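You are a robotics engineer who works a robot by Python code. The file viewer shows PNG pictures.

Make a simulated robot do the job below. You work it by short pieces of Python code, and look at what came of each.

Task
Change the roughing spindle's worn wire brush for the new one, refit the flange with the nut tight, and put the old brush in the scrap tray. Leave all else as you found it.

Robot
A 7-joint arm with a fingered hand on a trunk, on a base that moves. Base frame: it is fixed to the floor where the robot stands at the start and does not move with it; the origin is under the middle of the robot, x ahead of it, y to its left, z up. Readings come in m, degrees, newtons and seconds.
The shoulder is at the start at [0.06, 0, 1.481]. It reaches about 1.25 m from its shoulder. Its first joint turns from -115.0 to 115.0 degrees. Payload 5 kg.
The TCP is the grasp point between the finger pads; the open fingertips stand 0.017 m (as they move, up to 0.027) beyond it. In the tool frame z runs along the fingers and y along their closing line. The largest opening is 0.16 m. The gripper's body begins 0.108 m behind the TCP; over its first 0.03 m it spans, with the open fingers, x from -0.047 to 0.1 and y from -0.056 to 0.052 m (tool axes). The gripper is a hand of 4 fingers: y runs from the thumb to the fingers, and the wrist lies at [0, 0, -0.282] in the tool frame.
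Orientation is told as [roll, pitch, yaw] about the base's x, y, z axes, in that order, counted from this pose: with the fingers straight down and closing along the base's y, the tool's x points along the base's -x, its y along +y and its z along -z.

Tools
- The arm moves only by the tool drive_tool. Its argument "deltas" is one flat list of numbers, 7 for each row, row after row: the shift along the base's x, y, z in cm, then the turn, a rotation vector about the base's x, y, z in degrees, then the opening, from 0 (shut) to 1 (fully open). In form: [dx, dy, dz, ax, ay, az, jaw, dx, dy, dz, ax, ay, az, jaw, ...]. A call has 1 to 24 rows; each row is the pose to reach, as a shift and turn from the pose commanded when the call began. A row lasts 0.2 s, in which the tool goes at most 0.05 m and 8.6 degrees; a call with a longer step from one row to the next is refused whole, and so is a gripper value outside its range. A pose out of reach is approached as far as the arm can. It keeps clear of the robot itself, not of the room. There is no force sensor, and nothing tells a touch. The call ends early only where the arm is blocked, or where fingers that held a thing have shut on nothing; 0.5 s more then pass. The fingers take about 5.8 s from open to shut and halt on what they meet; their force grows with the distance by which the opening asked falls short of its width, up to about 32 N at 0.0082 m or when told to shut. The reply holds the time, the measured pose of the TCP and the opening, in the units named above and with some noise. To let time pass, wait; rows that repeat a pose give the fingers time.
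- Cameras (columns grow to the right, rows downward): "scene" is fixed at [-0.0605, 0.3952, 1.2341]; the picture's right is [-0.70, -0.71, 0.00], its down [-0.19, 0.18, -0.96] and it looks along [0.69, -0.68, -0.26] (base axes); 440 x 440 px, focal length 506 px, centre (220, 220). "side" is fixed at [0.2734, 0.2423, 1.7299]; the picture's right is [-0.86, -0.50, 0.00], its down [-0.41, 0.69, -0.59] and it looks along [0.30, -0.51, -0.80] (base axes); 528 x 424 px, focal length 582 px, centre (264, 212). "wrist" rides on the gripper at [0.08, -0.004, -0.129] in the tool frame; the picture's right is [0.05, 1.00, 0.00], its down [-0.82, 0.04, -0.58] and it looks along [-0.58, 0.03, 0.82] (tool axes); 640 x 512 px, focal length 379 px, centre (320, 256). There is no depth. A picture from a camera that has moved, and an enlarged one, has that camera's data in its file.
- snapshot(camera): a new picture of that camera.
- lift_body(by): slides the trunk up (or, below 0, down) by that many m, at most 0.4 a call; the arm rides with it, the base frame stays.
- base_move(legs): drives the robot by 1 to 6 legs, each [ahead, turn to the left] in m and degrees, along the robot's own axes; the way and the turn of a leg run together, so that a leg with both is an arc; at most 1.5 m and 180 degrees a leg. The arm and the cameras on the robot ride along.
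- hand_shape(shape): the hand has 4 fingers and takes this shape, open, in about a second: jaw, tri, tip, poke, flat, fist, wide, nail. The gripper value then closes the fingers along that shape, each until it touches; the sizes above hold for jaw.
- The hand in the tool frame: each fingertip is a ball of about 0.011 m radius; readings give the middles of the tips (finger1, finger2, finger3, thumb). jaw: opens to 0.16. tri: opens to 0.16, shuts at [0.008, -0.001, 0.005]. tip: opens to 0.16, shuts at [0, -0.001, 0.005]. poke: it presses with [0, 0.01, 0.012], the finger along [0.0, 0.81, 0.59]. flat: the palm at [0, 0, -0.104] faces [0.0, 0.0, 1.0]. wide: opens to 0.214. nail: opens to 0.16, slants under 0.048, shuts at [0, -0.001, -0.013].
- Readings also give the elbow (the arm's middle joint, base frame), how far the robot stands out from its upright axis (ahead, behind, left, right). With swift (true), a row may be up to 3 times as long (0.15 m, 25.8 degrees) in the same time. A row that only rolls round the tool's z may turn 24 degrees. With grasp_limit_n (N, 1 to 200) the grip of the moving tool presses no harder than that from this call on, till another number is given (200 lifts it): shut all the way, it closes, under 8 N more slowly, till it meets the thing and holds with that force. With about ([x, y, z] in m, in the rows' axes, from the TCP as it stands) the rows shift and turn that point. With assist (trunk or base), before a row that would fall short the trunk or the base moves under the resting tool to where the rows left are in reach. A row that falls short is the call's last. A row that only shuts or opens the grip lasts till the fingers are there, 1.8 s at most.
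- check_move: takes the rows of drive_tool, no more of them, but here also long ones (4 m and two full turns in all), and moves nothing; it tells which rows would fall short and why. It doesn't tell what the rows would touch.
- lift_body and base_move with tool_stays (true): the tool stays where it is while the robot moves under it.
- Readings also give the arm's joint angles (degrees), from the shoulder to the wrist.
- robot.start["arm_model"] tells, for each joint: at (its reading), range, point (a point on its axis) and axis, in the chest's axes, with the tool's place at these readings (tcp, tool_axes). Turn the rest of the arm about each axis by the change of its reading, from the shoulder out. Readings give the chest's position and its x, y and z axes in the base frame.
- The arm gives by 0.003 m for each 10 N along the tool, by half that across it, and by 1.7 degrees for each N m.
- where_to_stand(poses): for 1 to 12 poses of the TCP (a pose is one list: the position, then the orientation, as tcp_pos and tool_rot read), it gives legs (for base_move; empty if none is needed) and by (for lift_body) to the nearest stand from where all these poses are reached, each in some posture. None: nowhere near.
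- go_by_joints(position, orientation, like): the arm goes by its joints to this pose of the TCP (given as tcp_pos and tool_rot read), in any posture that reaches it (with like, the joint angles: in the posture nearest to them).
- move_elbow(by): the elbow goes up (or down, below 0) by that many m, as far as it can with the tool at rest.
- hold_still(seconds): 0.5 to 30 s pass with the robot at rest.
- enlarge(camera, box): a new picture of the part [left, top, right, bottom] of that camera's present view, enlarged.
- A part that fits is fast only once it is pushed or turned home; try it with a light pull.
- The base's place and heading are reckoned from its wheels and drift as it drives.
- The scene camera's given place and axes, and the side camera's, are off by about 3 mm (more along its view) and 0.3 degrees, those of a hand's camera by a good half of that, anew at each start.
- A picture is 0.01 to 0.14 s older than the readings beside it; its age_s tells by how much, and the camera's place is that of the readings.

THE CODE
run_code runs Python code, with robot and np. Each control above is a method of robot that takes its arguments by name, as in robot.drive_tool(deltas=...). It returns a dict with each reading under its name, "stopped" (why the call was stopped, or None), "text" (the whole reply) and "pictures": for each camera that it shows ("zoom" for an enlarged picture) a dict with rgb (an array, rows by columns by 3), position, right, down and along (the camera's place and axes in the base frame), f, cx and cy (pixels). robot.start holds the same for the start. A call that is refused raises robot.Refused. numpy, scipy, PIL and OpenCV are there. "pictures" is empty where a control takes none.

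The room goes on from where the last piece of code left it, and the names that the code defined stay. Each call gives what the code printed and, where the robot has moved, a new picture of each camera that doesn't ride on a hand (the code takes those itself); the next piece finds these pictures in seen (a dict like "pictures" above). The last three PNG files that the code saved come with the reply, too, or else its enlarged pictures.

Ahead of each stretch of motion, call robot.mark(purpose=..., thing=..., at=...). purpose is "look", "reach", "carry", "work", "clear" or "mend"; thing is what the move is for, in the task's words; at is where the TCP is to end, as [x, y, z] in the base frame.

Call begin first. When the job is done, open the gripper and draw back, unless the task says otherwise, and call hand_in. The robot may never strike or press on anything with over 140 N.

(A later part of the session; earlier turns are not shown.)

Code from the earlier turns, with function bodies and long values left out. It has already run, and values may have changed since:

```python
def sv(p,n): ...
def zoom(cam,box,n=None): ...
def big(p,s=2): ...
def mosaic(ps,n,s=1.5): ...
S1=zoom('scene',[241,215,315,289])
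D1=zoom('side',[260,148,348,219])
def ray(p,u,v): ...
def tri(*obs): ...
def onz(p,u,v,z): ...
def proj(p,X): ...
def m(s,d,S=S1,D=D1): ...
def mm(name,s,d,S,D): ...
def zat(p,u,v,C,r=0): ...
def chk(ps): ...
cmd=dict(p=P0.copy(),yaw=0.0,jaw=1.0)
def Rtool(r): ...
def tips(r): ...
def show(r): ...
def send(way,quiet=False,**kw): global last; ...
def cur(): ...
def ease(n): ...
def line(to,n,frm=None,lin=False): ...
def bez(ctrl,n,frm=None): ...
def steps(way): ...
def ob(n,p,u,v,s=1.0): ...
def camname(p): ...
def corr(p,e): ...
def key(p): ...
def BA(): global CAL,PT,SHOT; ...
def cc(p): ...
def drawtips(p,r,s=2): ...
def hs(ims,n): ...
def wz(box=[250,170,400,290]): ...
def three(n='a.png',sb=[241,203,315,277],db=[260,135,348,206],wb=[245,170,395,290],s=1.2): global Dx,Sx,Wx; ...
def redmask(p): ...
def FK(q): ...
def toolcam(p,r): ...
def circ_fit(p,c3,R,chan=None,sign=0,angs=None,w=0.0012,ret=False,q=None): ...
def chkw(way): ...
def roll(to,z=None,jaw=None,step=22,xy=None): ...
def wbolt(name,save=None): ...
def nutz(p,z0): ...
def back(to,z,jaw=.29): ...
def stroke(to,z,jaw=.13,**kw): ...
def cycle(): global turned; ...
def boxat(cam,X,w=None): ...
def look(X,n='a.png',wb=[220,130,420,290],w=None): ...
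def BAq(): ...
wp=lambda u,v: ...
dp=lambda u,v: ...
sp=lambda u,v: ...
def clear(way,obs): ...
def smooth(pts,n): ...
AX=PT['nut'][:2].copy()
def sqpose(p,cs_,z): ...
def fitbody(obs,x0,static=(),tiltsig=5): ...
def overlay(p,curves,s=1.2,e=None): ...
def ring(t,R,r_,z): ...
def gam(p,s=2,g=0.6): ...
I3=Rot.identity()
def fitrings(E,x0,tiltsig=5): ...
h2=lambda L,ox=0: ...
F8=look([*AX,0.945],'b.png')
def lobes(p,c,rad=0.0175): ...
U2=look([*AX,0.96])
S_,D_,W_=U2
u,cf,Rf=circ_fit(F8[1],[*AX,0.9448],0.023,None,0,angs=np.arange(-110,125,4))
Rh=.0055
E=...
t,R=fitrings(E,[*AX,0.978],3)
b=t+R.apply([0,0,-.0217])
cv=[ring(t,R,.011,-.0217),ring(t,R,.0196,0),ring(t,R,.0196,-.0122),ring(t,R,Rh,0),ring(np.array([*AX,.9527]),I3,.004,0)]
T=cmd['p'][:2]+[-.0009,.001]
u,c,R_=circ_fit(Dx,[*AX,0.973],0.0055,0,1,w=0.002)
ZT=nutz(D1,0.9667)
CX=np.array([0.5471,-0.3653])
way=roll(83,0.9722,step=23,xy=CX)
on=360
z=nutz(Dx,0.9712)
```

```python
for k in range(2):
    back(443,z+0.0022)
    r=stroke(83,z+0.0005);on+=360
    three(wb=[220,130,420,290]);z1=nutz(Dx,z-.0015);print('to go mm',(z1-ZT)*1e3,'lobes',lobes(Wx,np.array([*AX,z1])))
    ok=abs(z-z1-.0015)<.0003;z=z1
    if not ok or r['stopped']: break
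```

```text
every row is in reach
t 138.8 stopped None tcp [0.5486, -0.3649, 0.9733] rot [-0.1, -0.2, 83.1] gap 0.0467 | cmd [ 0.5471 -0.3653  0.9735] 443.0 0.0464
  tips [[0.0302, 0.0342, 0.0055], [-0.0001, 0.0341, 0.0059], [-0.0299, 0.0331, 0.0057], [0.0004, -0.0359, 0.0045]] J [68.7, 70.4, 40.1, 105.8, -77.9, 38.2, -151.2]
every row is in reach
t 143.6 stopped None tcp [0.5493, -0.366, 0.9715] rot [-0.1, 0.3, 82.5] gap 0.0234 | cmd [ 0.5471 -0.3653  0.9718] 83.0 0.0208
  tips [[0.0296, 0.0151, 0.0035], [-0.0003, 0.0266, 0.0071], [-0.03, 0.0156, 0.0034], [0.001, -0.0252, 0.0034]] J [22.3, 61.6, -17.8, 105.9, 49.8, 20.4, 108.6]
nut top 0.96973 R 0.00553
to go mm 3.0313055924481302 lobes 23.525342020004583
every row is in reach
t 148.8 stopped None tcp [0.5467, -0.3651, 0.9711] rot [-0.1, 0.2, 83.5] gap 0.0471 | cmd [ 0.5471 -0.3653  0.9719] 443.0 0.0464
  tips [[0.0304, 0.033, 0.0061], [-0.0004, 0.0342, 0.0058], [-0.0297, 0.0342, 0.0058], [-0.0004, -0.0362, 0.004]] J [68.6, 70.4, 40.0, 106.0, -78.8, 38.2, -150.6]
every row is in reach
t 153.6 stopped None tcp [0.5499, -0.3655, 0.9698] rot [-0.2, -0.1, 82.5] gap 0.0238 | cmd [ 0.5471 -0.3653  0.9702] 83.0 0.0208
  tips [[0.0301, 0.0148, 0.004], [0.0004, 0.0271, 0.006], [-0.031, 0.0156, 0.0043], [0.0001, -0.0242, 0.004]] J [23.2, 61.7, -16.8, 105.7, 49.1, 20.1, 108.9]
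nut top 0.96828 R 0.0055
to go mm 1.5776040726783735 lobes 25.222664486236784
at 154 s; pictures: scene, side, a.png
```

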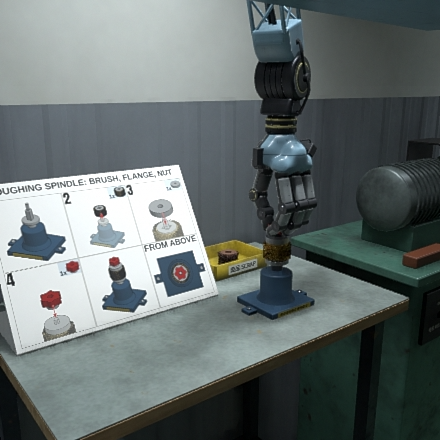

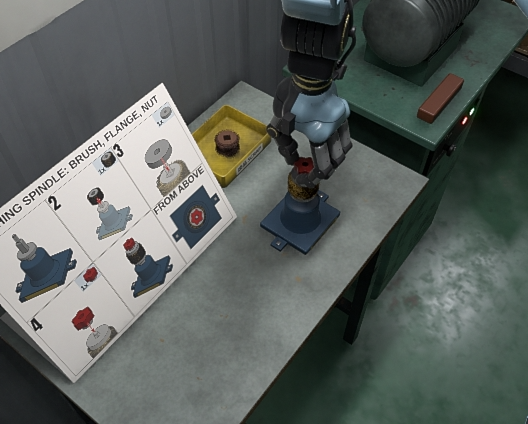

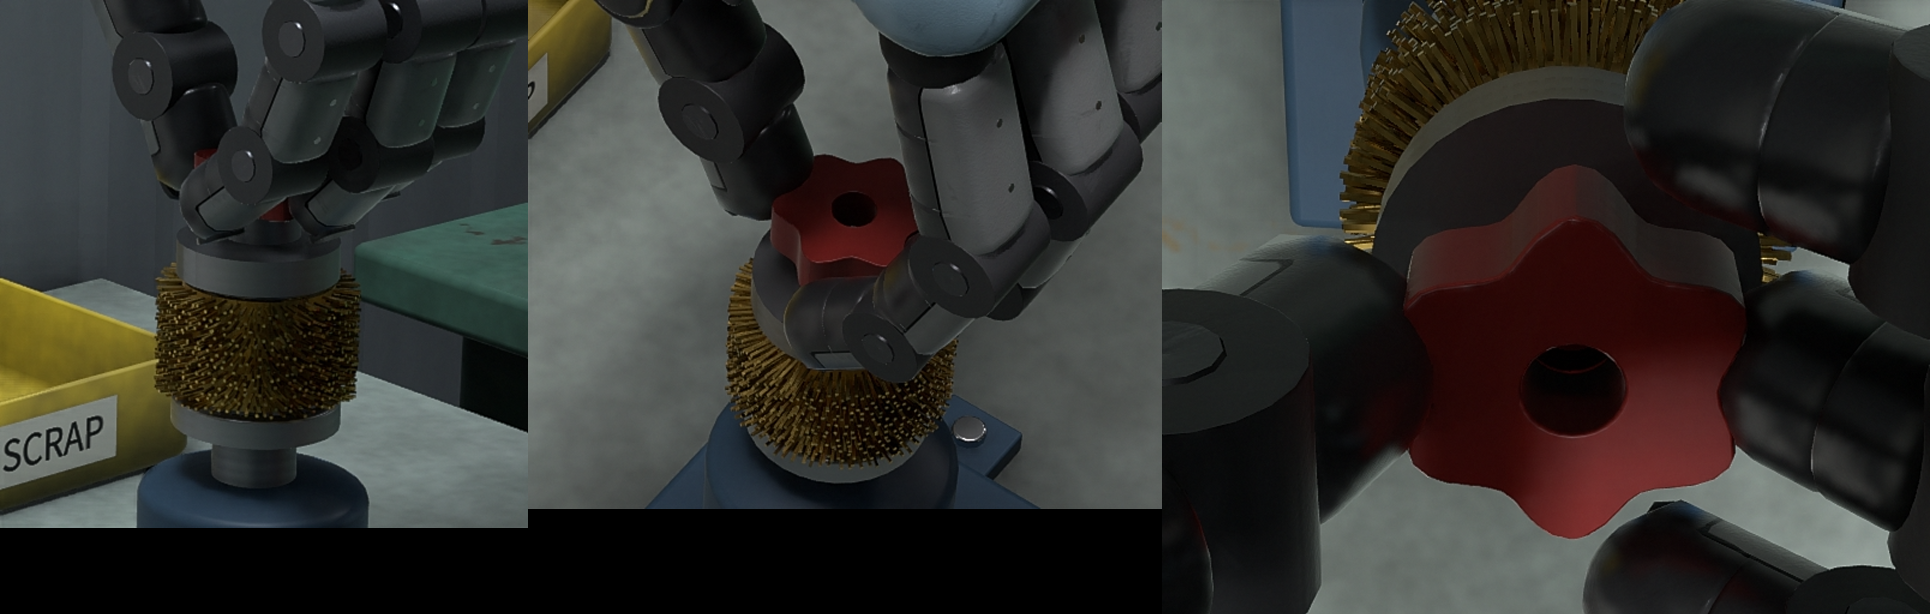

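```python
back(445,z+0.0024)
r=stroke(95,z+0.001,grasp_limit_n=200)
def state():
    three(wb=[220,130,420,290]);z1=nutz(Dx,0.9668);lb=lobes(Wx,np.array([*AX,z1]))
    u,c,R_=circ_fit(Wx,[*AX,z1],0.0055,0,1,w=0.003);lb=lobes(Wx,c)
    print('to go mm',round((z1-ZT)*1e3,3),'lobes',round(lb,1),'nut lag vs cmd',round((lb-cmd['yaw']+30)%60-30,1),'wrist lag',round((last['tool_rot'][2]-cmd['yaw']+180)%360-180,2));return lb
lb=state()
```

```text
every row is in reach
t 158.8 stopped None tcp [0.5482, -0.3654, 0.9697] rot [0.0, 0.1, 85.0] gap 0.0462 | cmd [ 0.5471 -0.3653  0.9707] 445.0 0.0464
  tips [[0.0297, 0.0339, 0.0047], [0.0006, 0.0338, 0.0075], [-0.0308, 0.0339, 0.0063], [-0.0002, -0.0362, 0.0038]] J [71.0, 72.7, 43.3, 106.0, -82.0, 41.4, -151.2]
every row is in reach
t 163.6 stopped None tcp [0.5487, -0.3658, 0.9674] rot [-0.1, -0.4, 94.7] gap 0.0233 | cmd [ 0.5471 -0.3653  0.9693] 95.0 0.0208
  tips [[0.0295, 0.0171, 0.0049], [-0.0001, 0.0254, 0.0072], [-0.0296, 0.015, 0.0048], [0.0005, -0.0247, 0.0044]] J [25.7, 61.4, -13.8, 105.5, 42.3, 18.7, 102.1]
nut top 0.96683 R 0.00552
to go mm 0.136 lobes 35.0 nut lag vs cmd -0.0 wrist lag -0.3
at 164 s; pictures: scene, side, a.png
```

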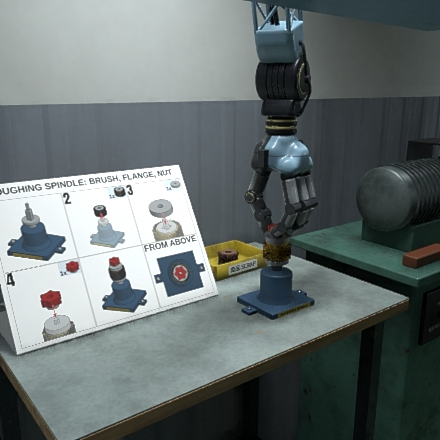

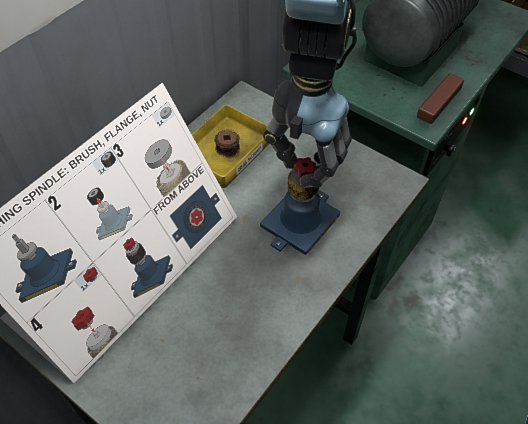

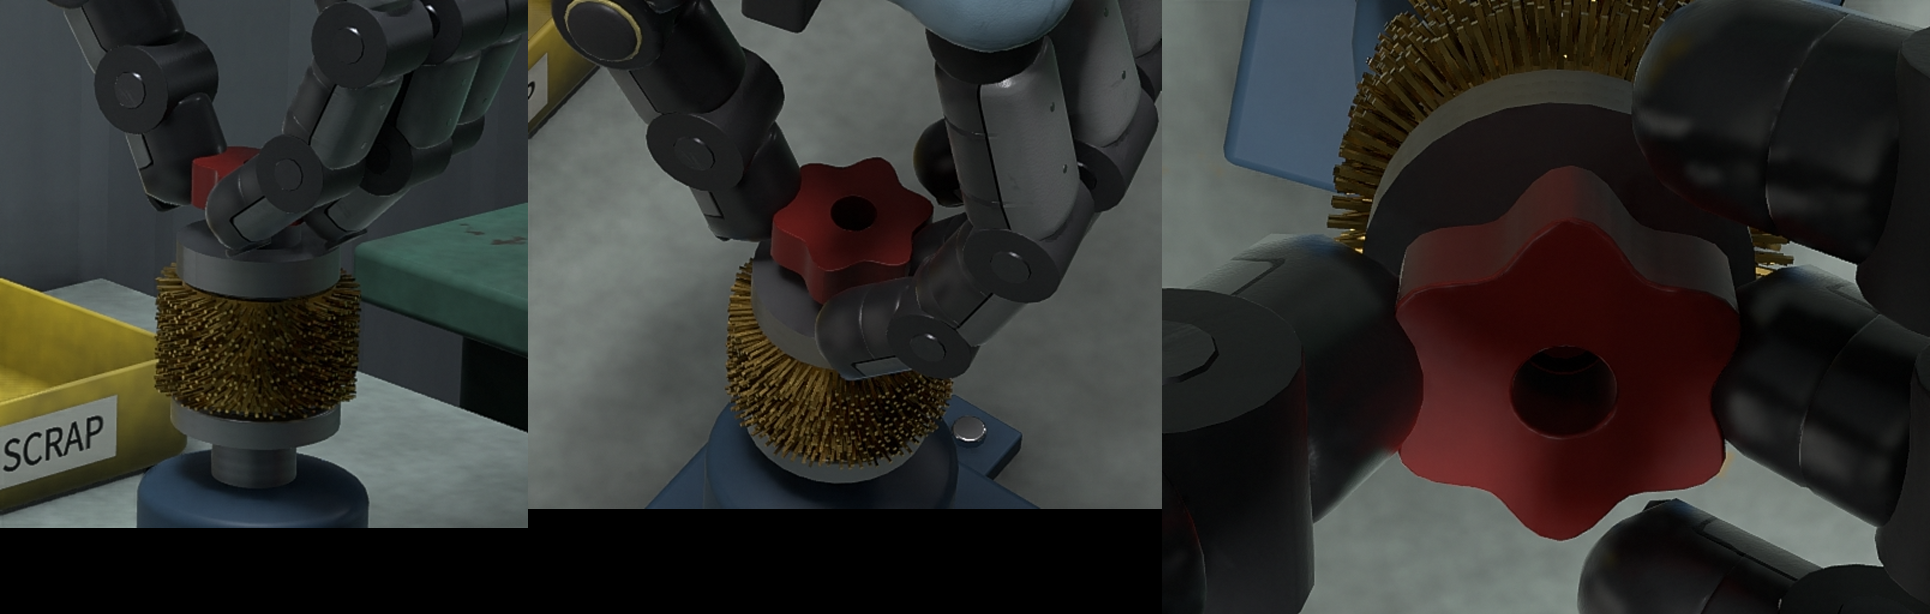

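```python
r=send([[*CX,0.9692,a,.13] for a in (90,83,76,70,65)]);lb=state()
```

```text
t 164.8 stopped None tcp [0.5485, -0.366, 0.9674] rot [0.1, 0.0, 65.0] gap 0.0237 | cmd [ 0.5471 -0.3653  0.9692] 65.0 0.0208
  tips [[0.0295, 0.0171, 0.0049], [-0.0001, 0.0254, 0.0072], [-0.0298, 0.0161, 0.0048], [0.0005, -0.0247, 0.0044]] J [20.7, 62.6, -19.8, 105.5, 53.5, 21.9, 123.3]
nut top 0.9667 R 0.00442
to go mm 0.003 lobes 5.9 nut lag vs cmd 0.9 wrist lag 0.0
at 165 s; pictures: scene, side, a.png
```

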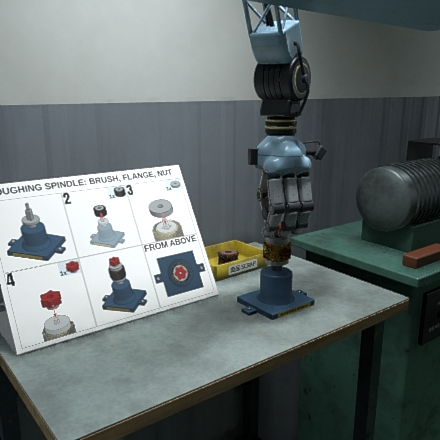

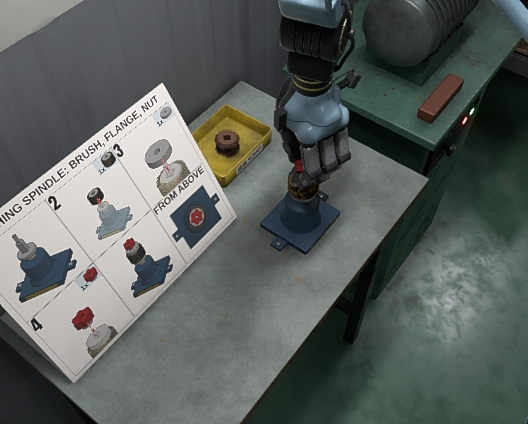

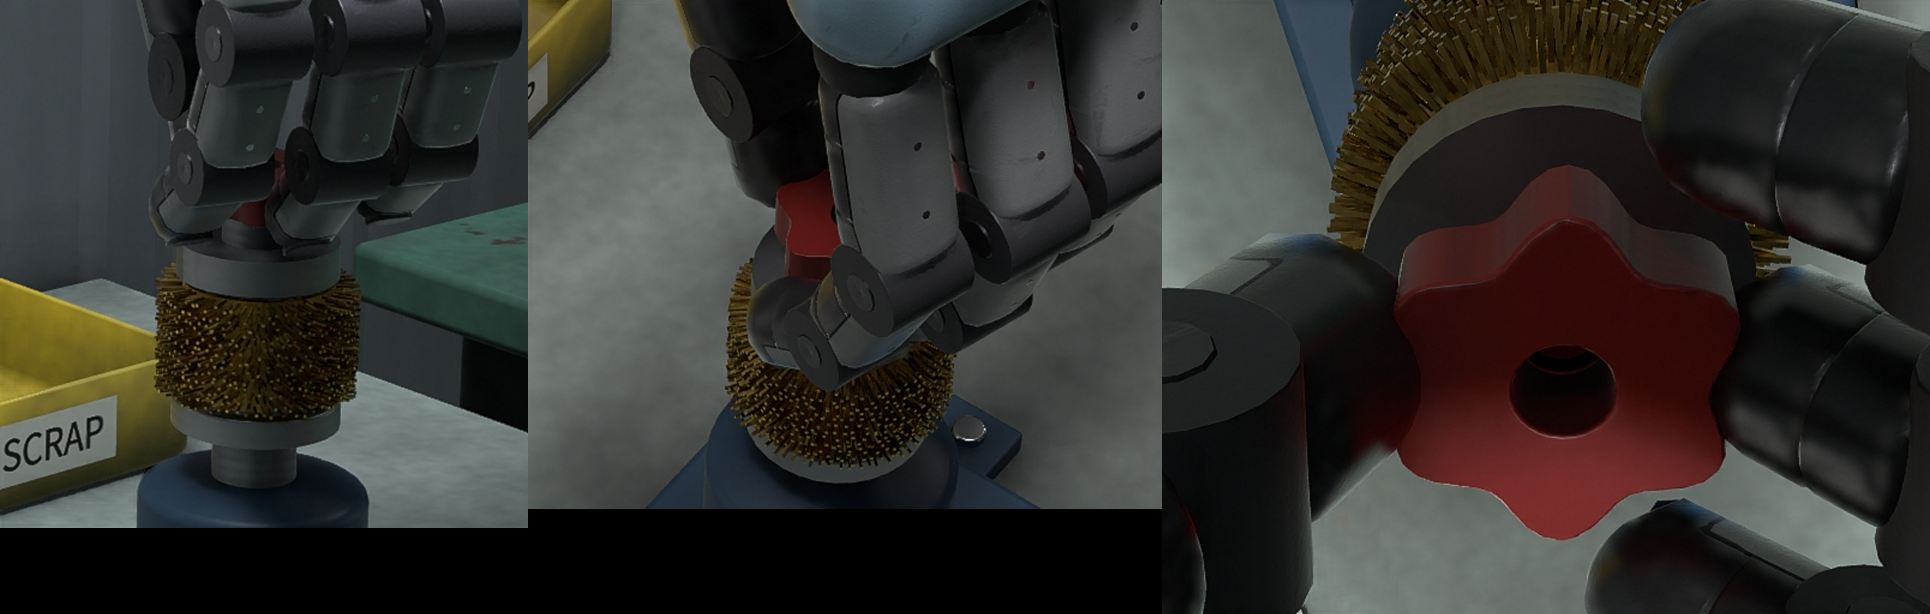

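```python
def state():
    three(wb=[220,130,420,290])
    u,c,R_=circ_fit(Wx,[*AX,0.9667],0.0055,0,1,w=0.003);lb=lobes(Wx,c)
    print('lobes',round(lb,1),'nut lag vs cmd',round((lb-cmd['yaw']+30)%60-30,1),'wrist lag',round((last['tool_rot'][2]-cmd['yaw']+180)%360-180,2),u,R_);return lb
r=send([[*CX,0.9692,a,.13] for a in (60,55,50)]);lb=state()
```

```text
t 165.8 stopped None tcp [0.5476, -0.3666, 0.9684] rot [0.1, 0.0, 49.9] gap 0.0237 | cmd [ 0.5471 -0.3653  0.9692] 50.0 0.0208
  tips [[0.0295, 0.0171, 0.0049], [-0.0001, 0.0254, 0.0072], [-0.0298, 0.0161, 0.0048], [0.0005, -0.0247, 0.0044]] J [18.6, 63.4, -22.6, 105.5, 58.4, 23.9, 134.8]
lobes 51.9 nut lag vs cmd 1.9 wrist lag -0.1 [335.0512 325.7172] 0.005472017891319631
at 166 s; pictures: scene, side, a.png
```

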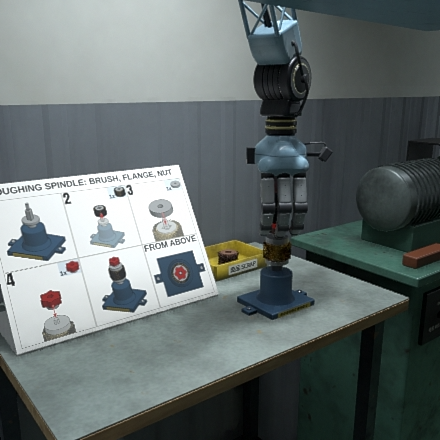

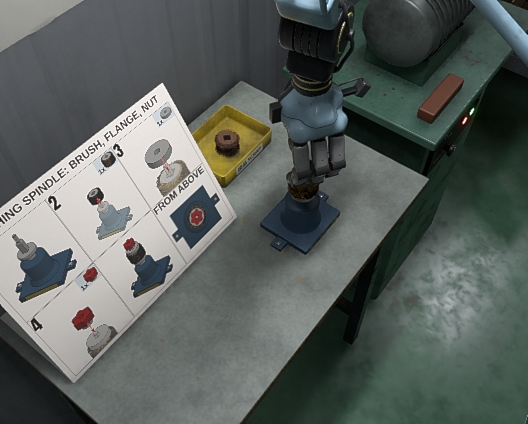

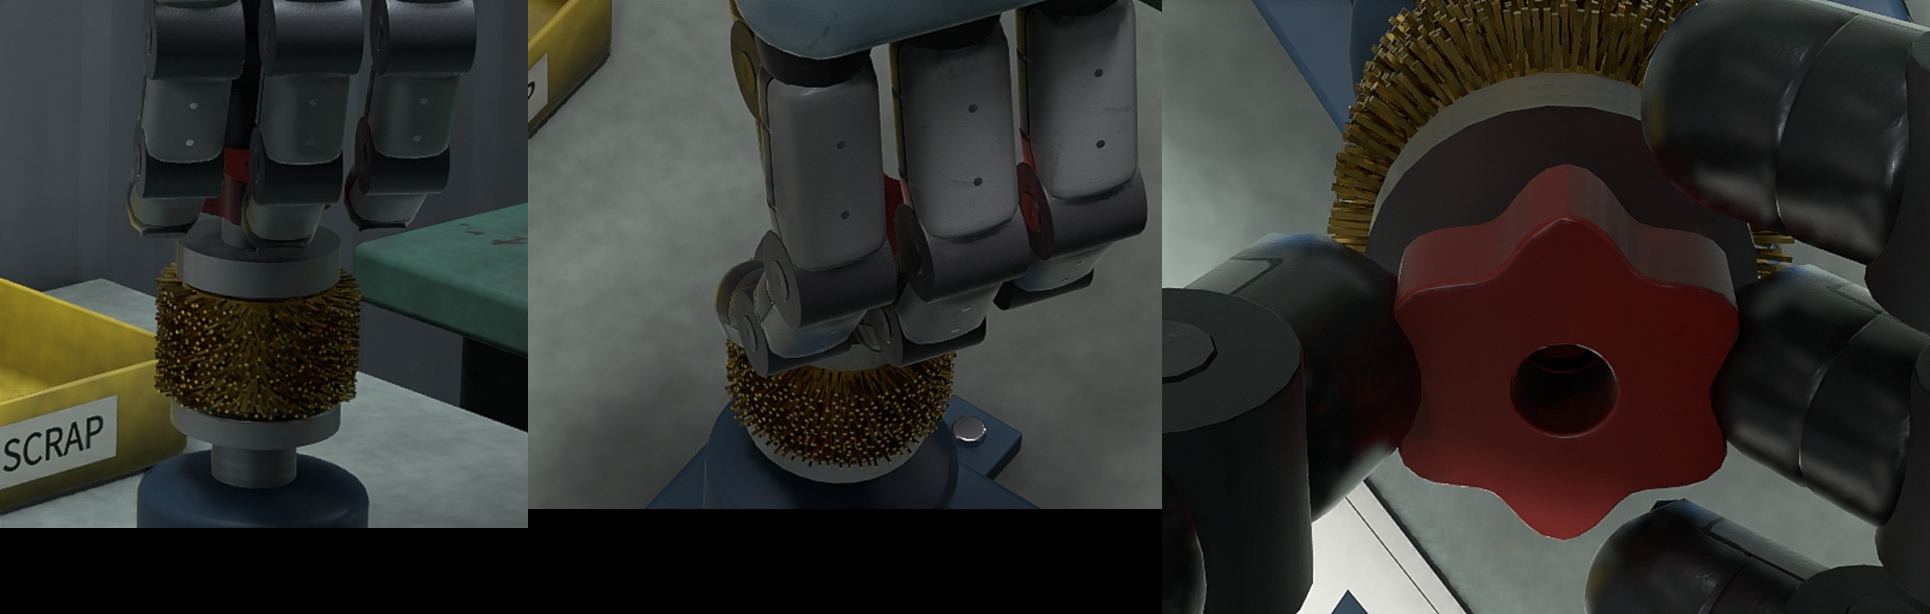

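```python
r=send([[*CX,0.9691,a,.13] for a in (45,40,35)]);lb=state()
```

```text
t 166.7 stopped None tcp [0.5478, -0.3666, 0.968] rot [0.1, -0.1, 35.2] gap 0.0237 | cmd [ 0.5471 -0.3653  0.9691] 35.0 0.0208
  tips [[0.0295, 0.0171, 0.0049], [-0.0001, 0.0254, 0.0072], [-0.0298, 0.0161, 0.0048], [0.0005, -0.0247, 0.0044]] J [16.5, 64.3, -25.3, 105.5, 62.5, 25.9, 146.8]
lobes 39.3 nut lag vs cmd 4.3 wrist lag 0.2 [334.5622 323.9239] 0.005462054118967834
at 167 s; pictures: scene, side, a.png
```

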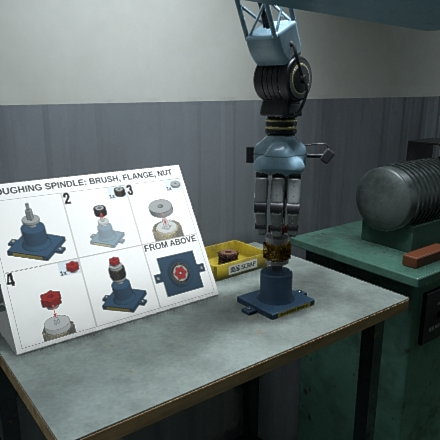

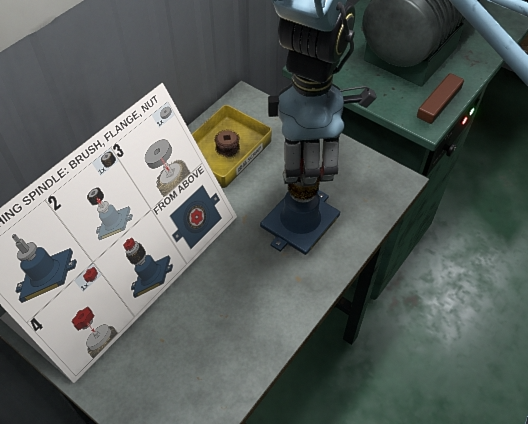

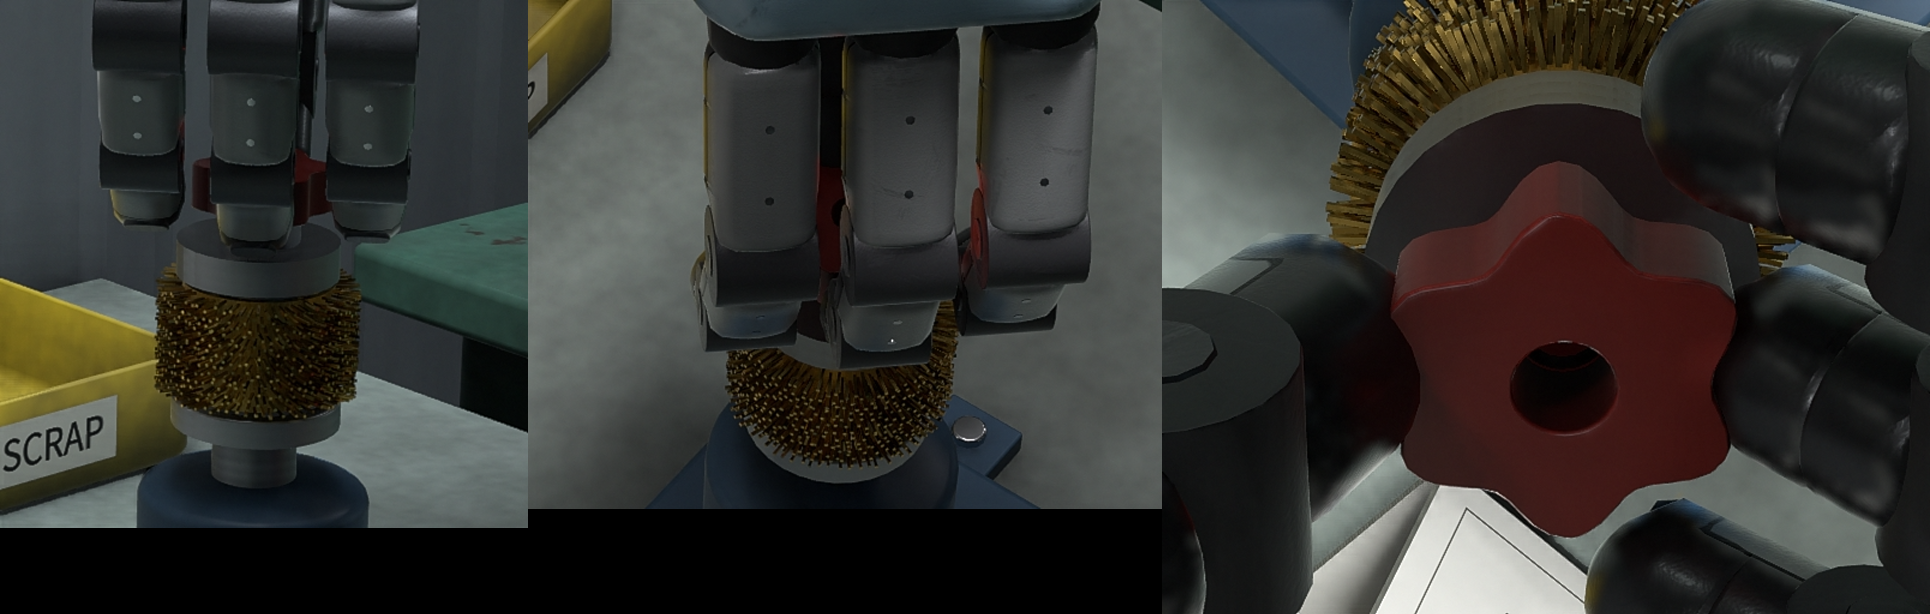

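```python
r=send([[*CX,0.9690,a,.13] for a in (31,27,23)]);lb=state()
```

```text
t 167.6 stopped None tcp [0.5497, -0.3657, 0.9679] rot [0.1, -0.1, 23.1] gap 0.0237 | cmd [ 0.5471 -0.3653  0.969 ] 23.0 0.0208
  tips [[0.0295, 0.0171, 0.0049], [-0.0001, 0.0254, 0.0072], [-0.0298, 0.0161, 0.0048], [0.0005, -0.0247, 0.0044]] J [14.8, 65.0, -27.3, 105.5, 65.4, 27.4, 157.1]
lobes 30.9 nut lag vs cmd 7.9 wrist lag 0.1 [334.0513 318.6388] 0.005459951304831713
at 168 s; pictures: scene, side, a.png
```

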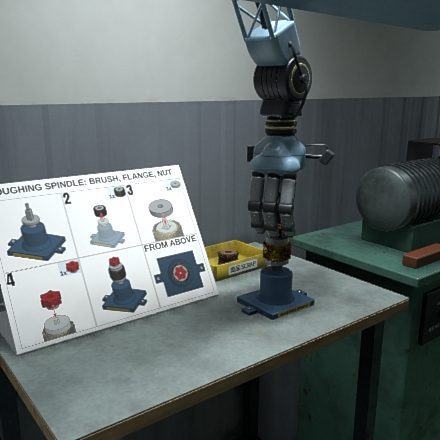

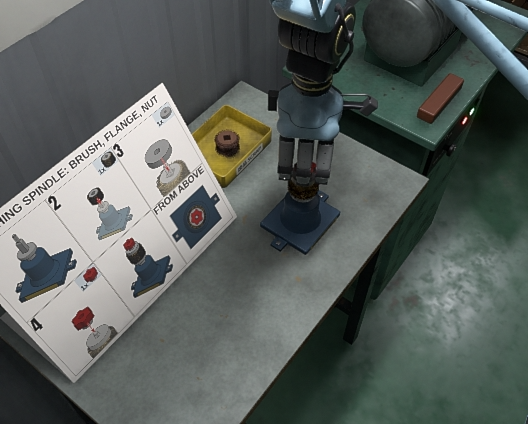

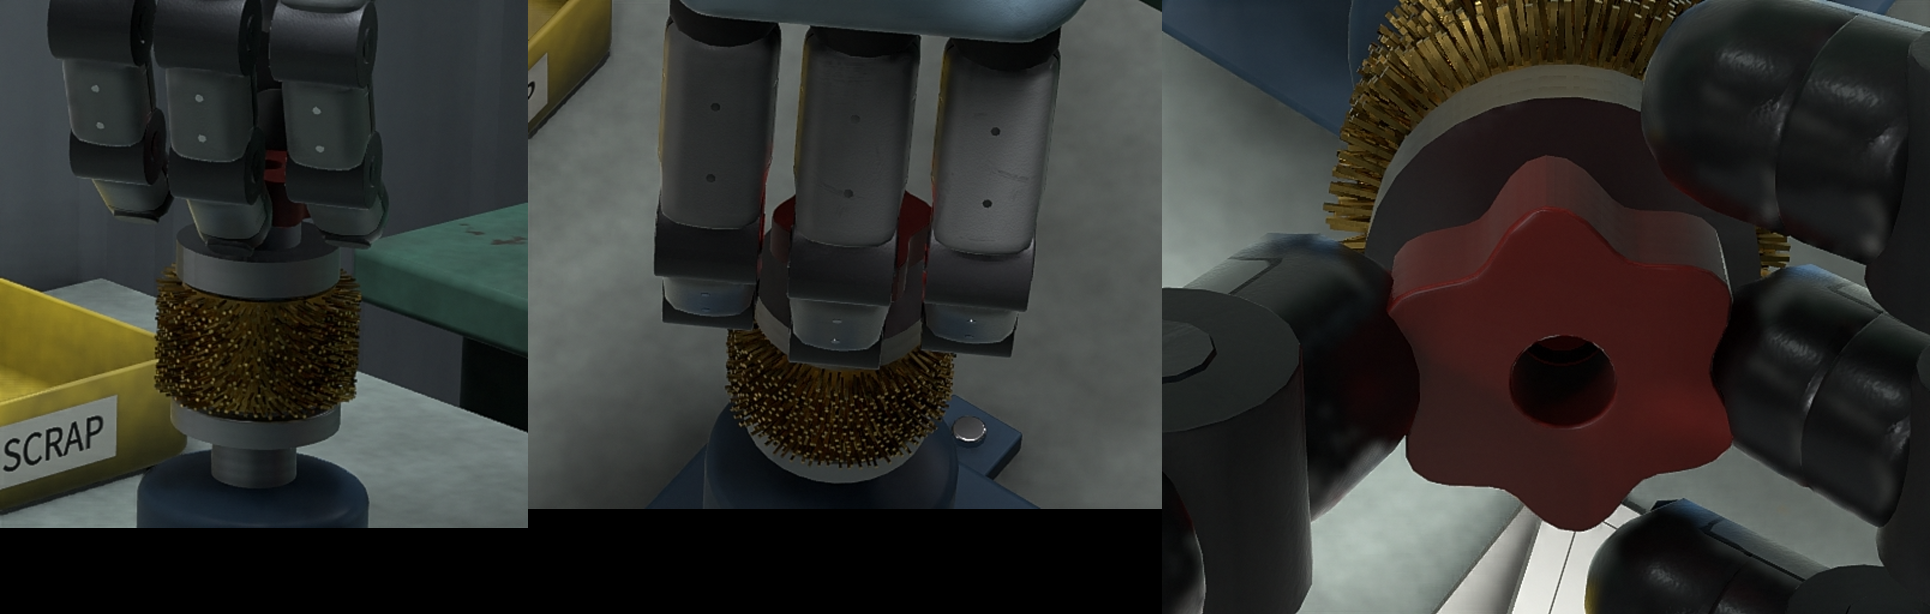

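```python
way=[[*CX,0.9690,23,.07]]+[[*CX,0.9690,a,.07] for a in (20,16,12)]
assert chkw(way)
r=send(way);lb=state()
```

```text
every row is in reach
t 168.7 stopped None tcp [0.5501, -0.369, 0.9684] rot [0.2, -0.2, 12.5] gap 0.0197 | cmd [ 0.5471 -0.3653  0.969 ] 12.0 0.0112
  tips [[0.0305, 0.0063, 0.0006], [0.0, 0.0277, 0.0074], [-0.0306, 0.0062, 0.0009], [0.0001, -0.0227, 0.0039]] J [13.6, 65.8, -29.2, 105.3, 67.5, 29.0, 166.4]
lobes 20.1 nut lag vs cmd 8.1 wrist lag 0.5 [352.6854 319.8328] 0.005394850007980521
at 169 s; pictures: scene, side, a.png
```

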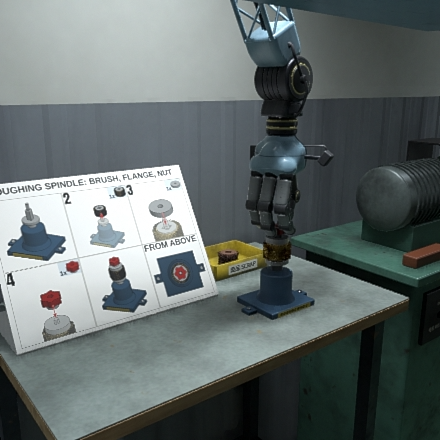

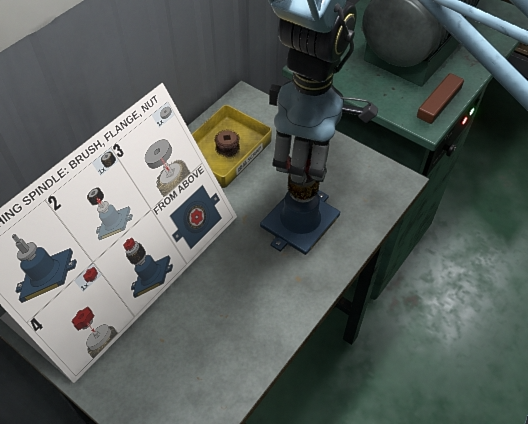

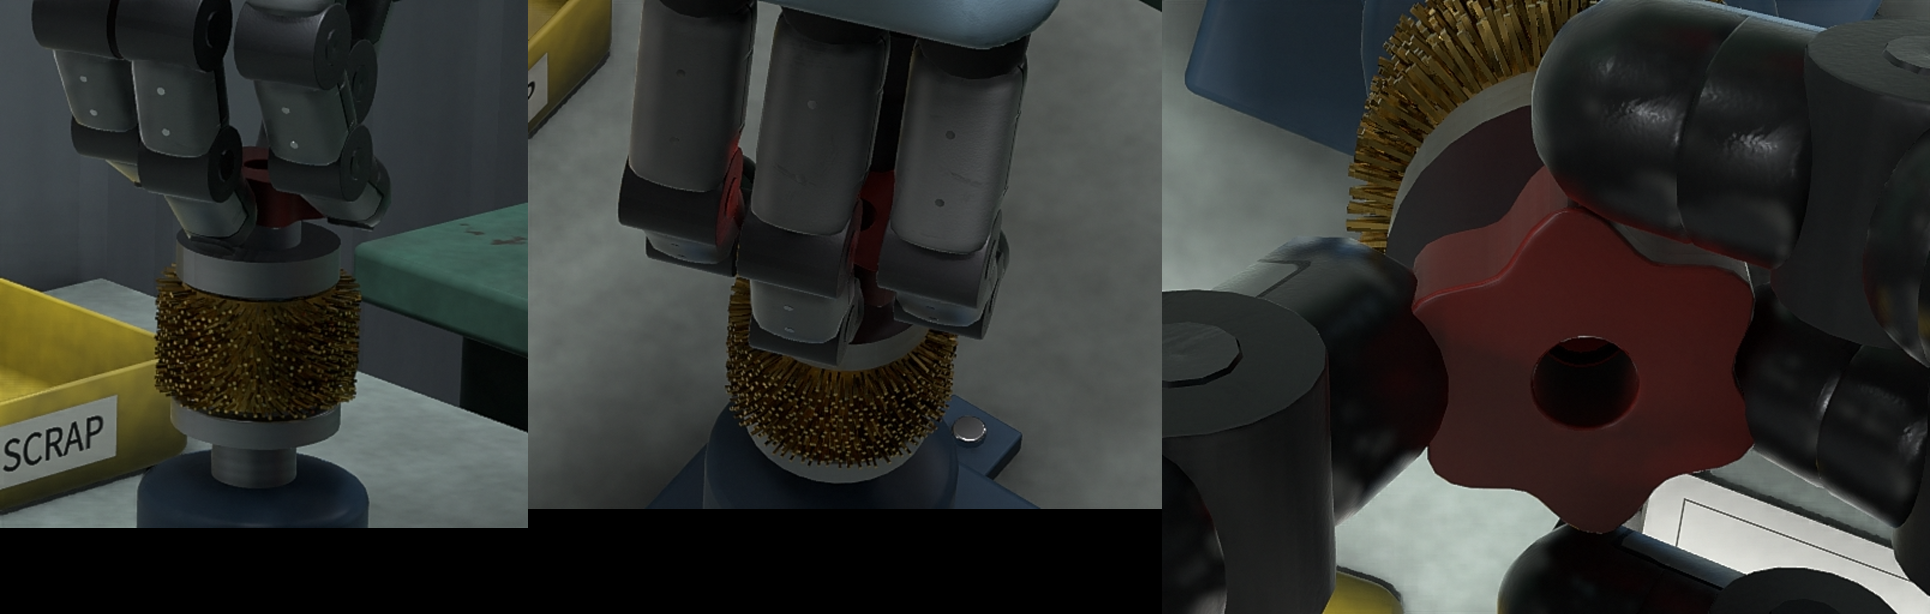

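```python
back(140,0.9688)
lb=state();z1=nutz(Dx,0.9665);print('vs original mm',(z1-ZT)*1e3,'side lobes',lobes(Dx,np.array([*AX,z1])))
S11=zoom('scene',[241,215,315,289]);hs([gam(S1),gam(S11)],'b.png')
```

```text
every row is in reach
t 171.7 stopped None tcp [0.5479, -0.3658, 0.9674] rot [0.1, 0.1, 140.3] gap 0.0466 | cmd [ 0.5471 -0.3653  0.9688] 140.0 0.0464
  tips [[0.0306, 0.0336, 0.0058], [-0.0007, 0.0337, 0.0061], [-0.0295, 0.0344, 0.0057], [-0.0008, -0.0362, 0.004]] J [30.3, 60.6, -7.9, 105.5, 26.3, 15.6, 70.1]
lobes 22.8 nut lag vs cmd 2.8 wrist lag 0.3 [325.3394 337.7841] 0.005460408016062229
nut top 0.96666 R 0.0055
vs original mm -0.03843028519978642 side lobes 22.114671482389138
at 172 s; pictures: scene, side, a.png, b.png
```

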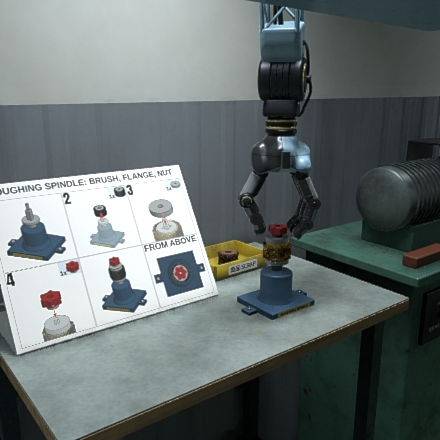

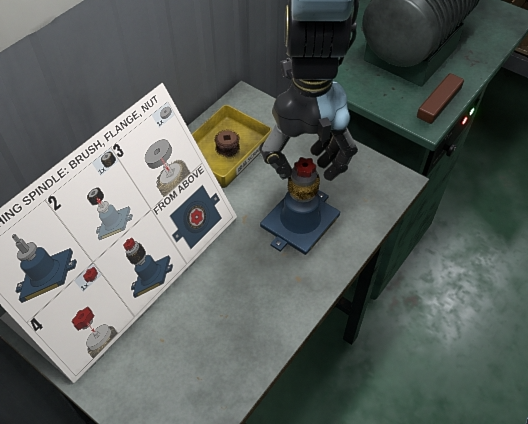

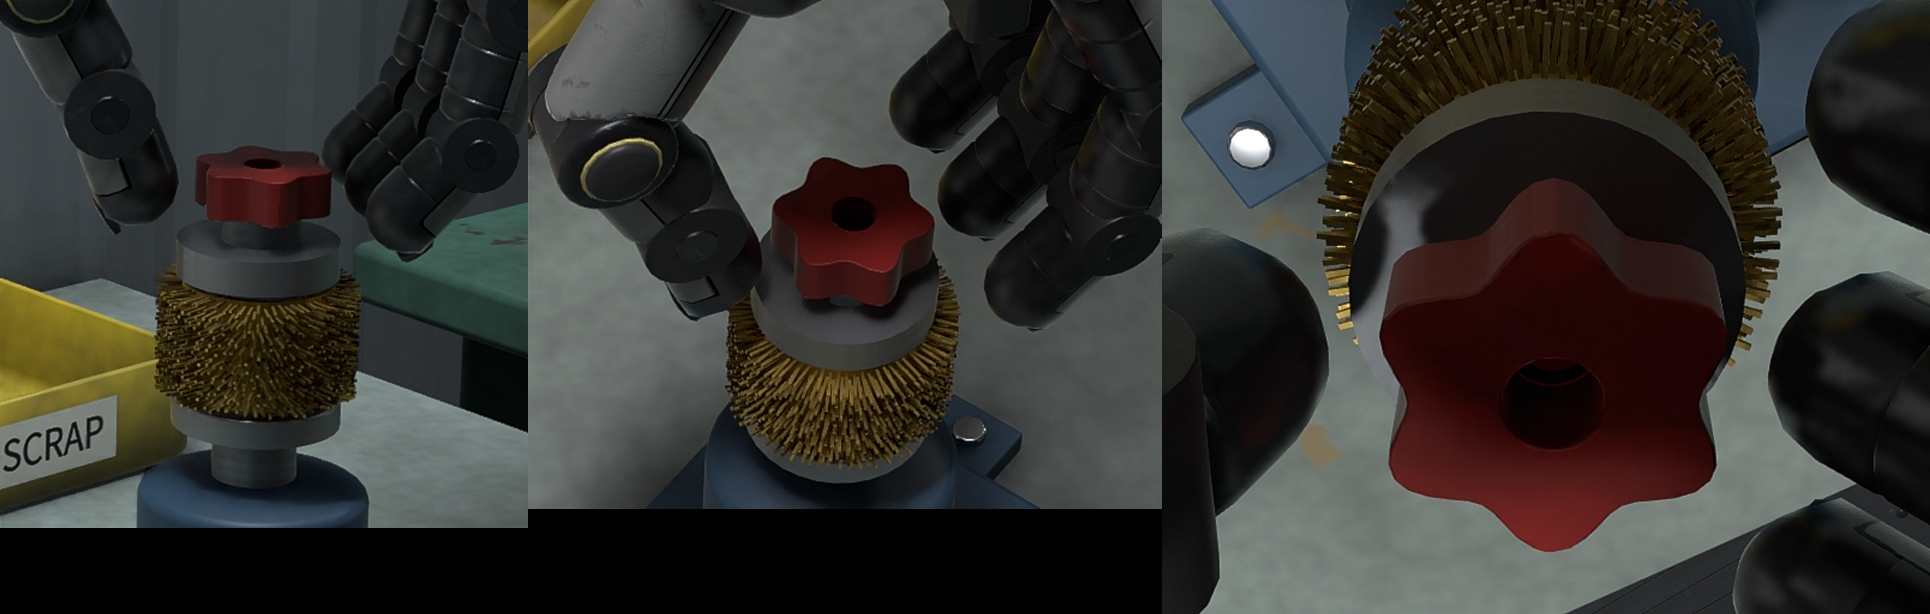

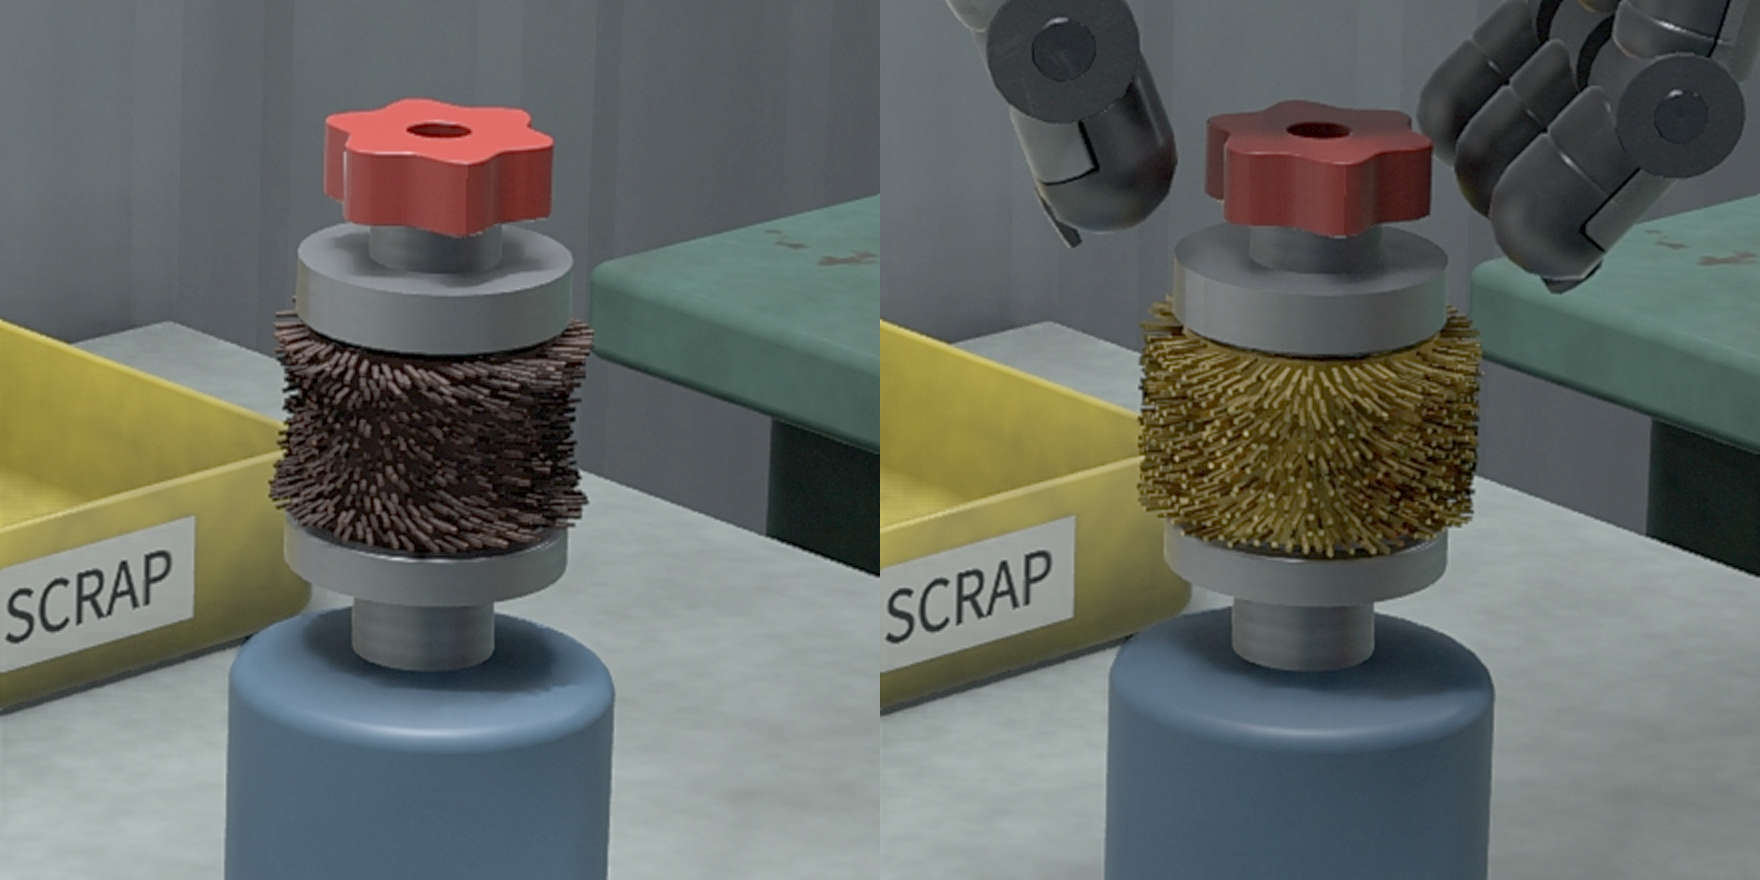

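```python
way=[[*CX,0.9688,142,.25],[*CX,0.9688,142,.07]]+[[*CX,0.9688,a,.07] for a in (139,135,130,126)]
r=send(way);lb=state();z1=nutz(Dx,0.9665);print('vs original mm',(z1-ZT)*1e3,'side lobes',lobes(Dx,np.array([*AX,z1])))
```

```text
t 174.1 stopped None tcp [0.5506, -0.3625, 0.9672] rot [-0.1, -0.1, 127.0] gap 0.0228 | cmd [ 0.5471 -0.3653  0.9688] 126.0 0.0112
  tips [[0.0298, 0.0078, 0.0006], [0.0002, 0.0276, 0.0064], [-0.0304, 0.0083, 0.0004], [0.0004, -0.022, 0.0026]] J [28.9, 60.9, -9.4, 105.5, 31.0, 16.3, 79.6]
lobes 13.3 nut lag vs cmd 7.3 wrist lag 1.0 [359.0461 332.0296] 0.005484159168542293
nut top 0.96651 R 0.0055
vs original mm -0.18837406226757114 side lobes 13.620822998830524
at 174 s; pictures: scene, side, a.png
```

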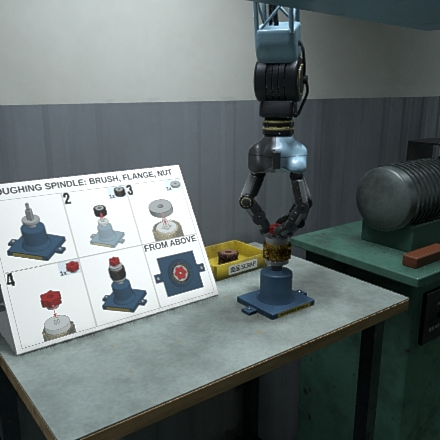

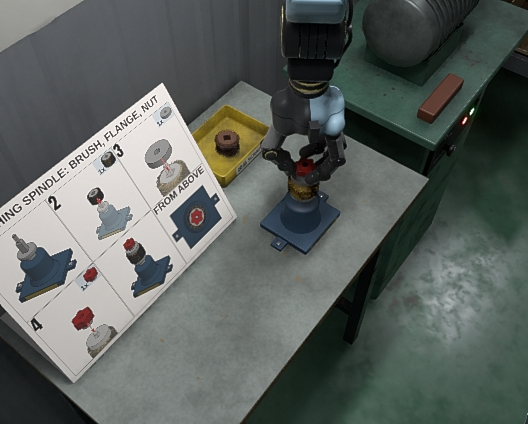

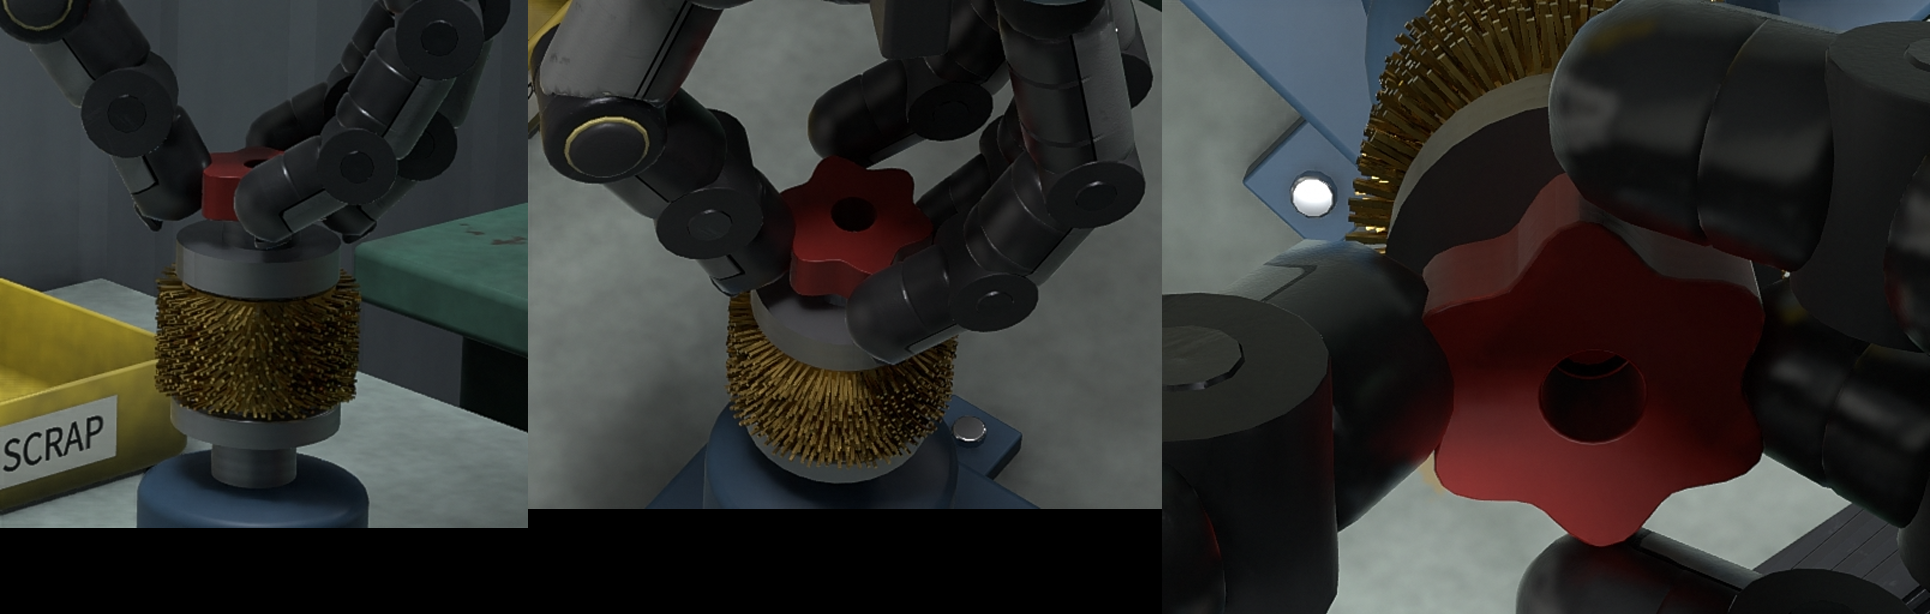

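```python
r=send([[*CX,0.9688,a,.07] for a in (123,120,118)]);lb=state();z1=nutz(Dx,0.9665);print('vs original mm',(z1-ZT)*1e3,'side lobes',lobes(Dx,np.array([*AX,z1])))
```

```text
t 174.9 stopped None tcp [0.5508, -0.3623, 0.9672] rot [0.5, -0.2, 119.3] gap 0.0228 | cmd [ 0.5471 -0.3653  0.9688] 118.0 0.0112
  tips [[0.0298, 0.0078, 0.0006], [0.0006, 0.0291, 0.0069], [-0.0304, 0.0083, 0.0004], [0.0004, -0.022, 0.0026]] J [27.3, 61.1, -11.2, 105.4, 34.3, 17.2, 84.8]
lobes 8.7 nut lag vs cmd 10.7 wrist lag 1.3 [358.0319 326.6267] 0.005529742683240462
nut top 0.96651 R 0.00552
vs original mm -0.18661799501507037 side lobes 9.64722715913018
at 175 s; pictures: scene, side, a.png
```

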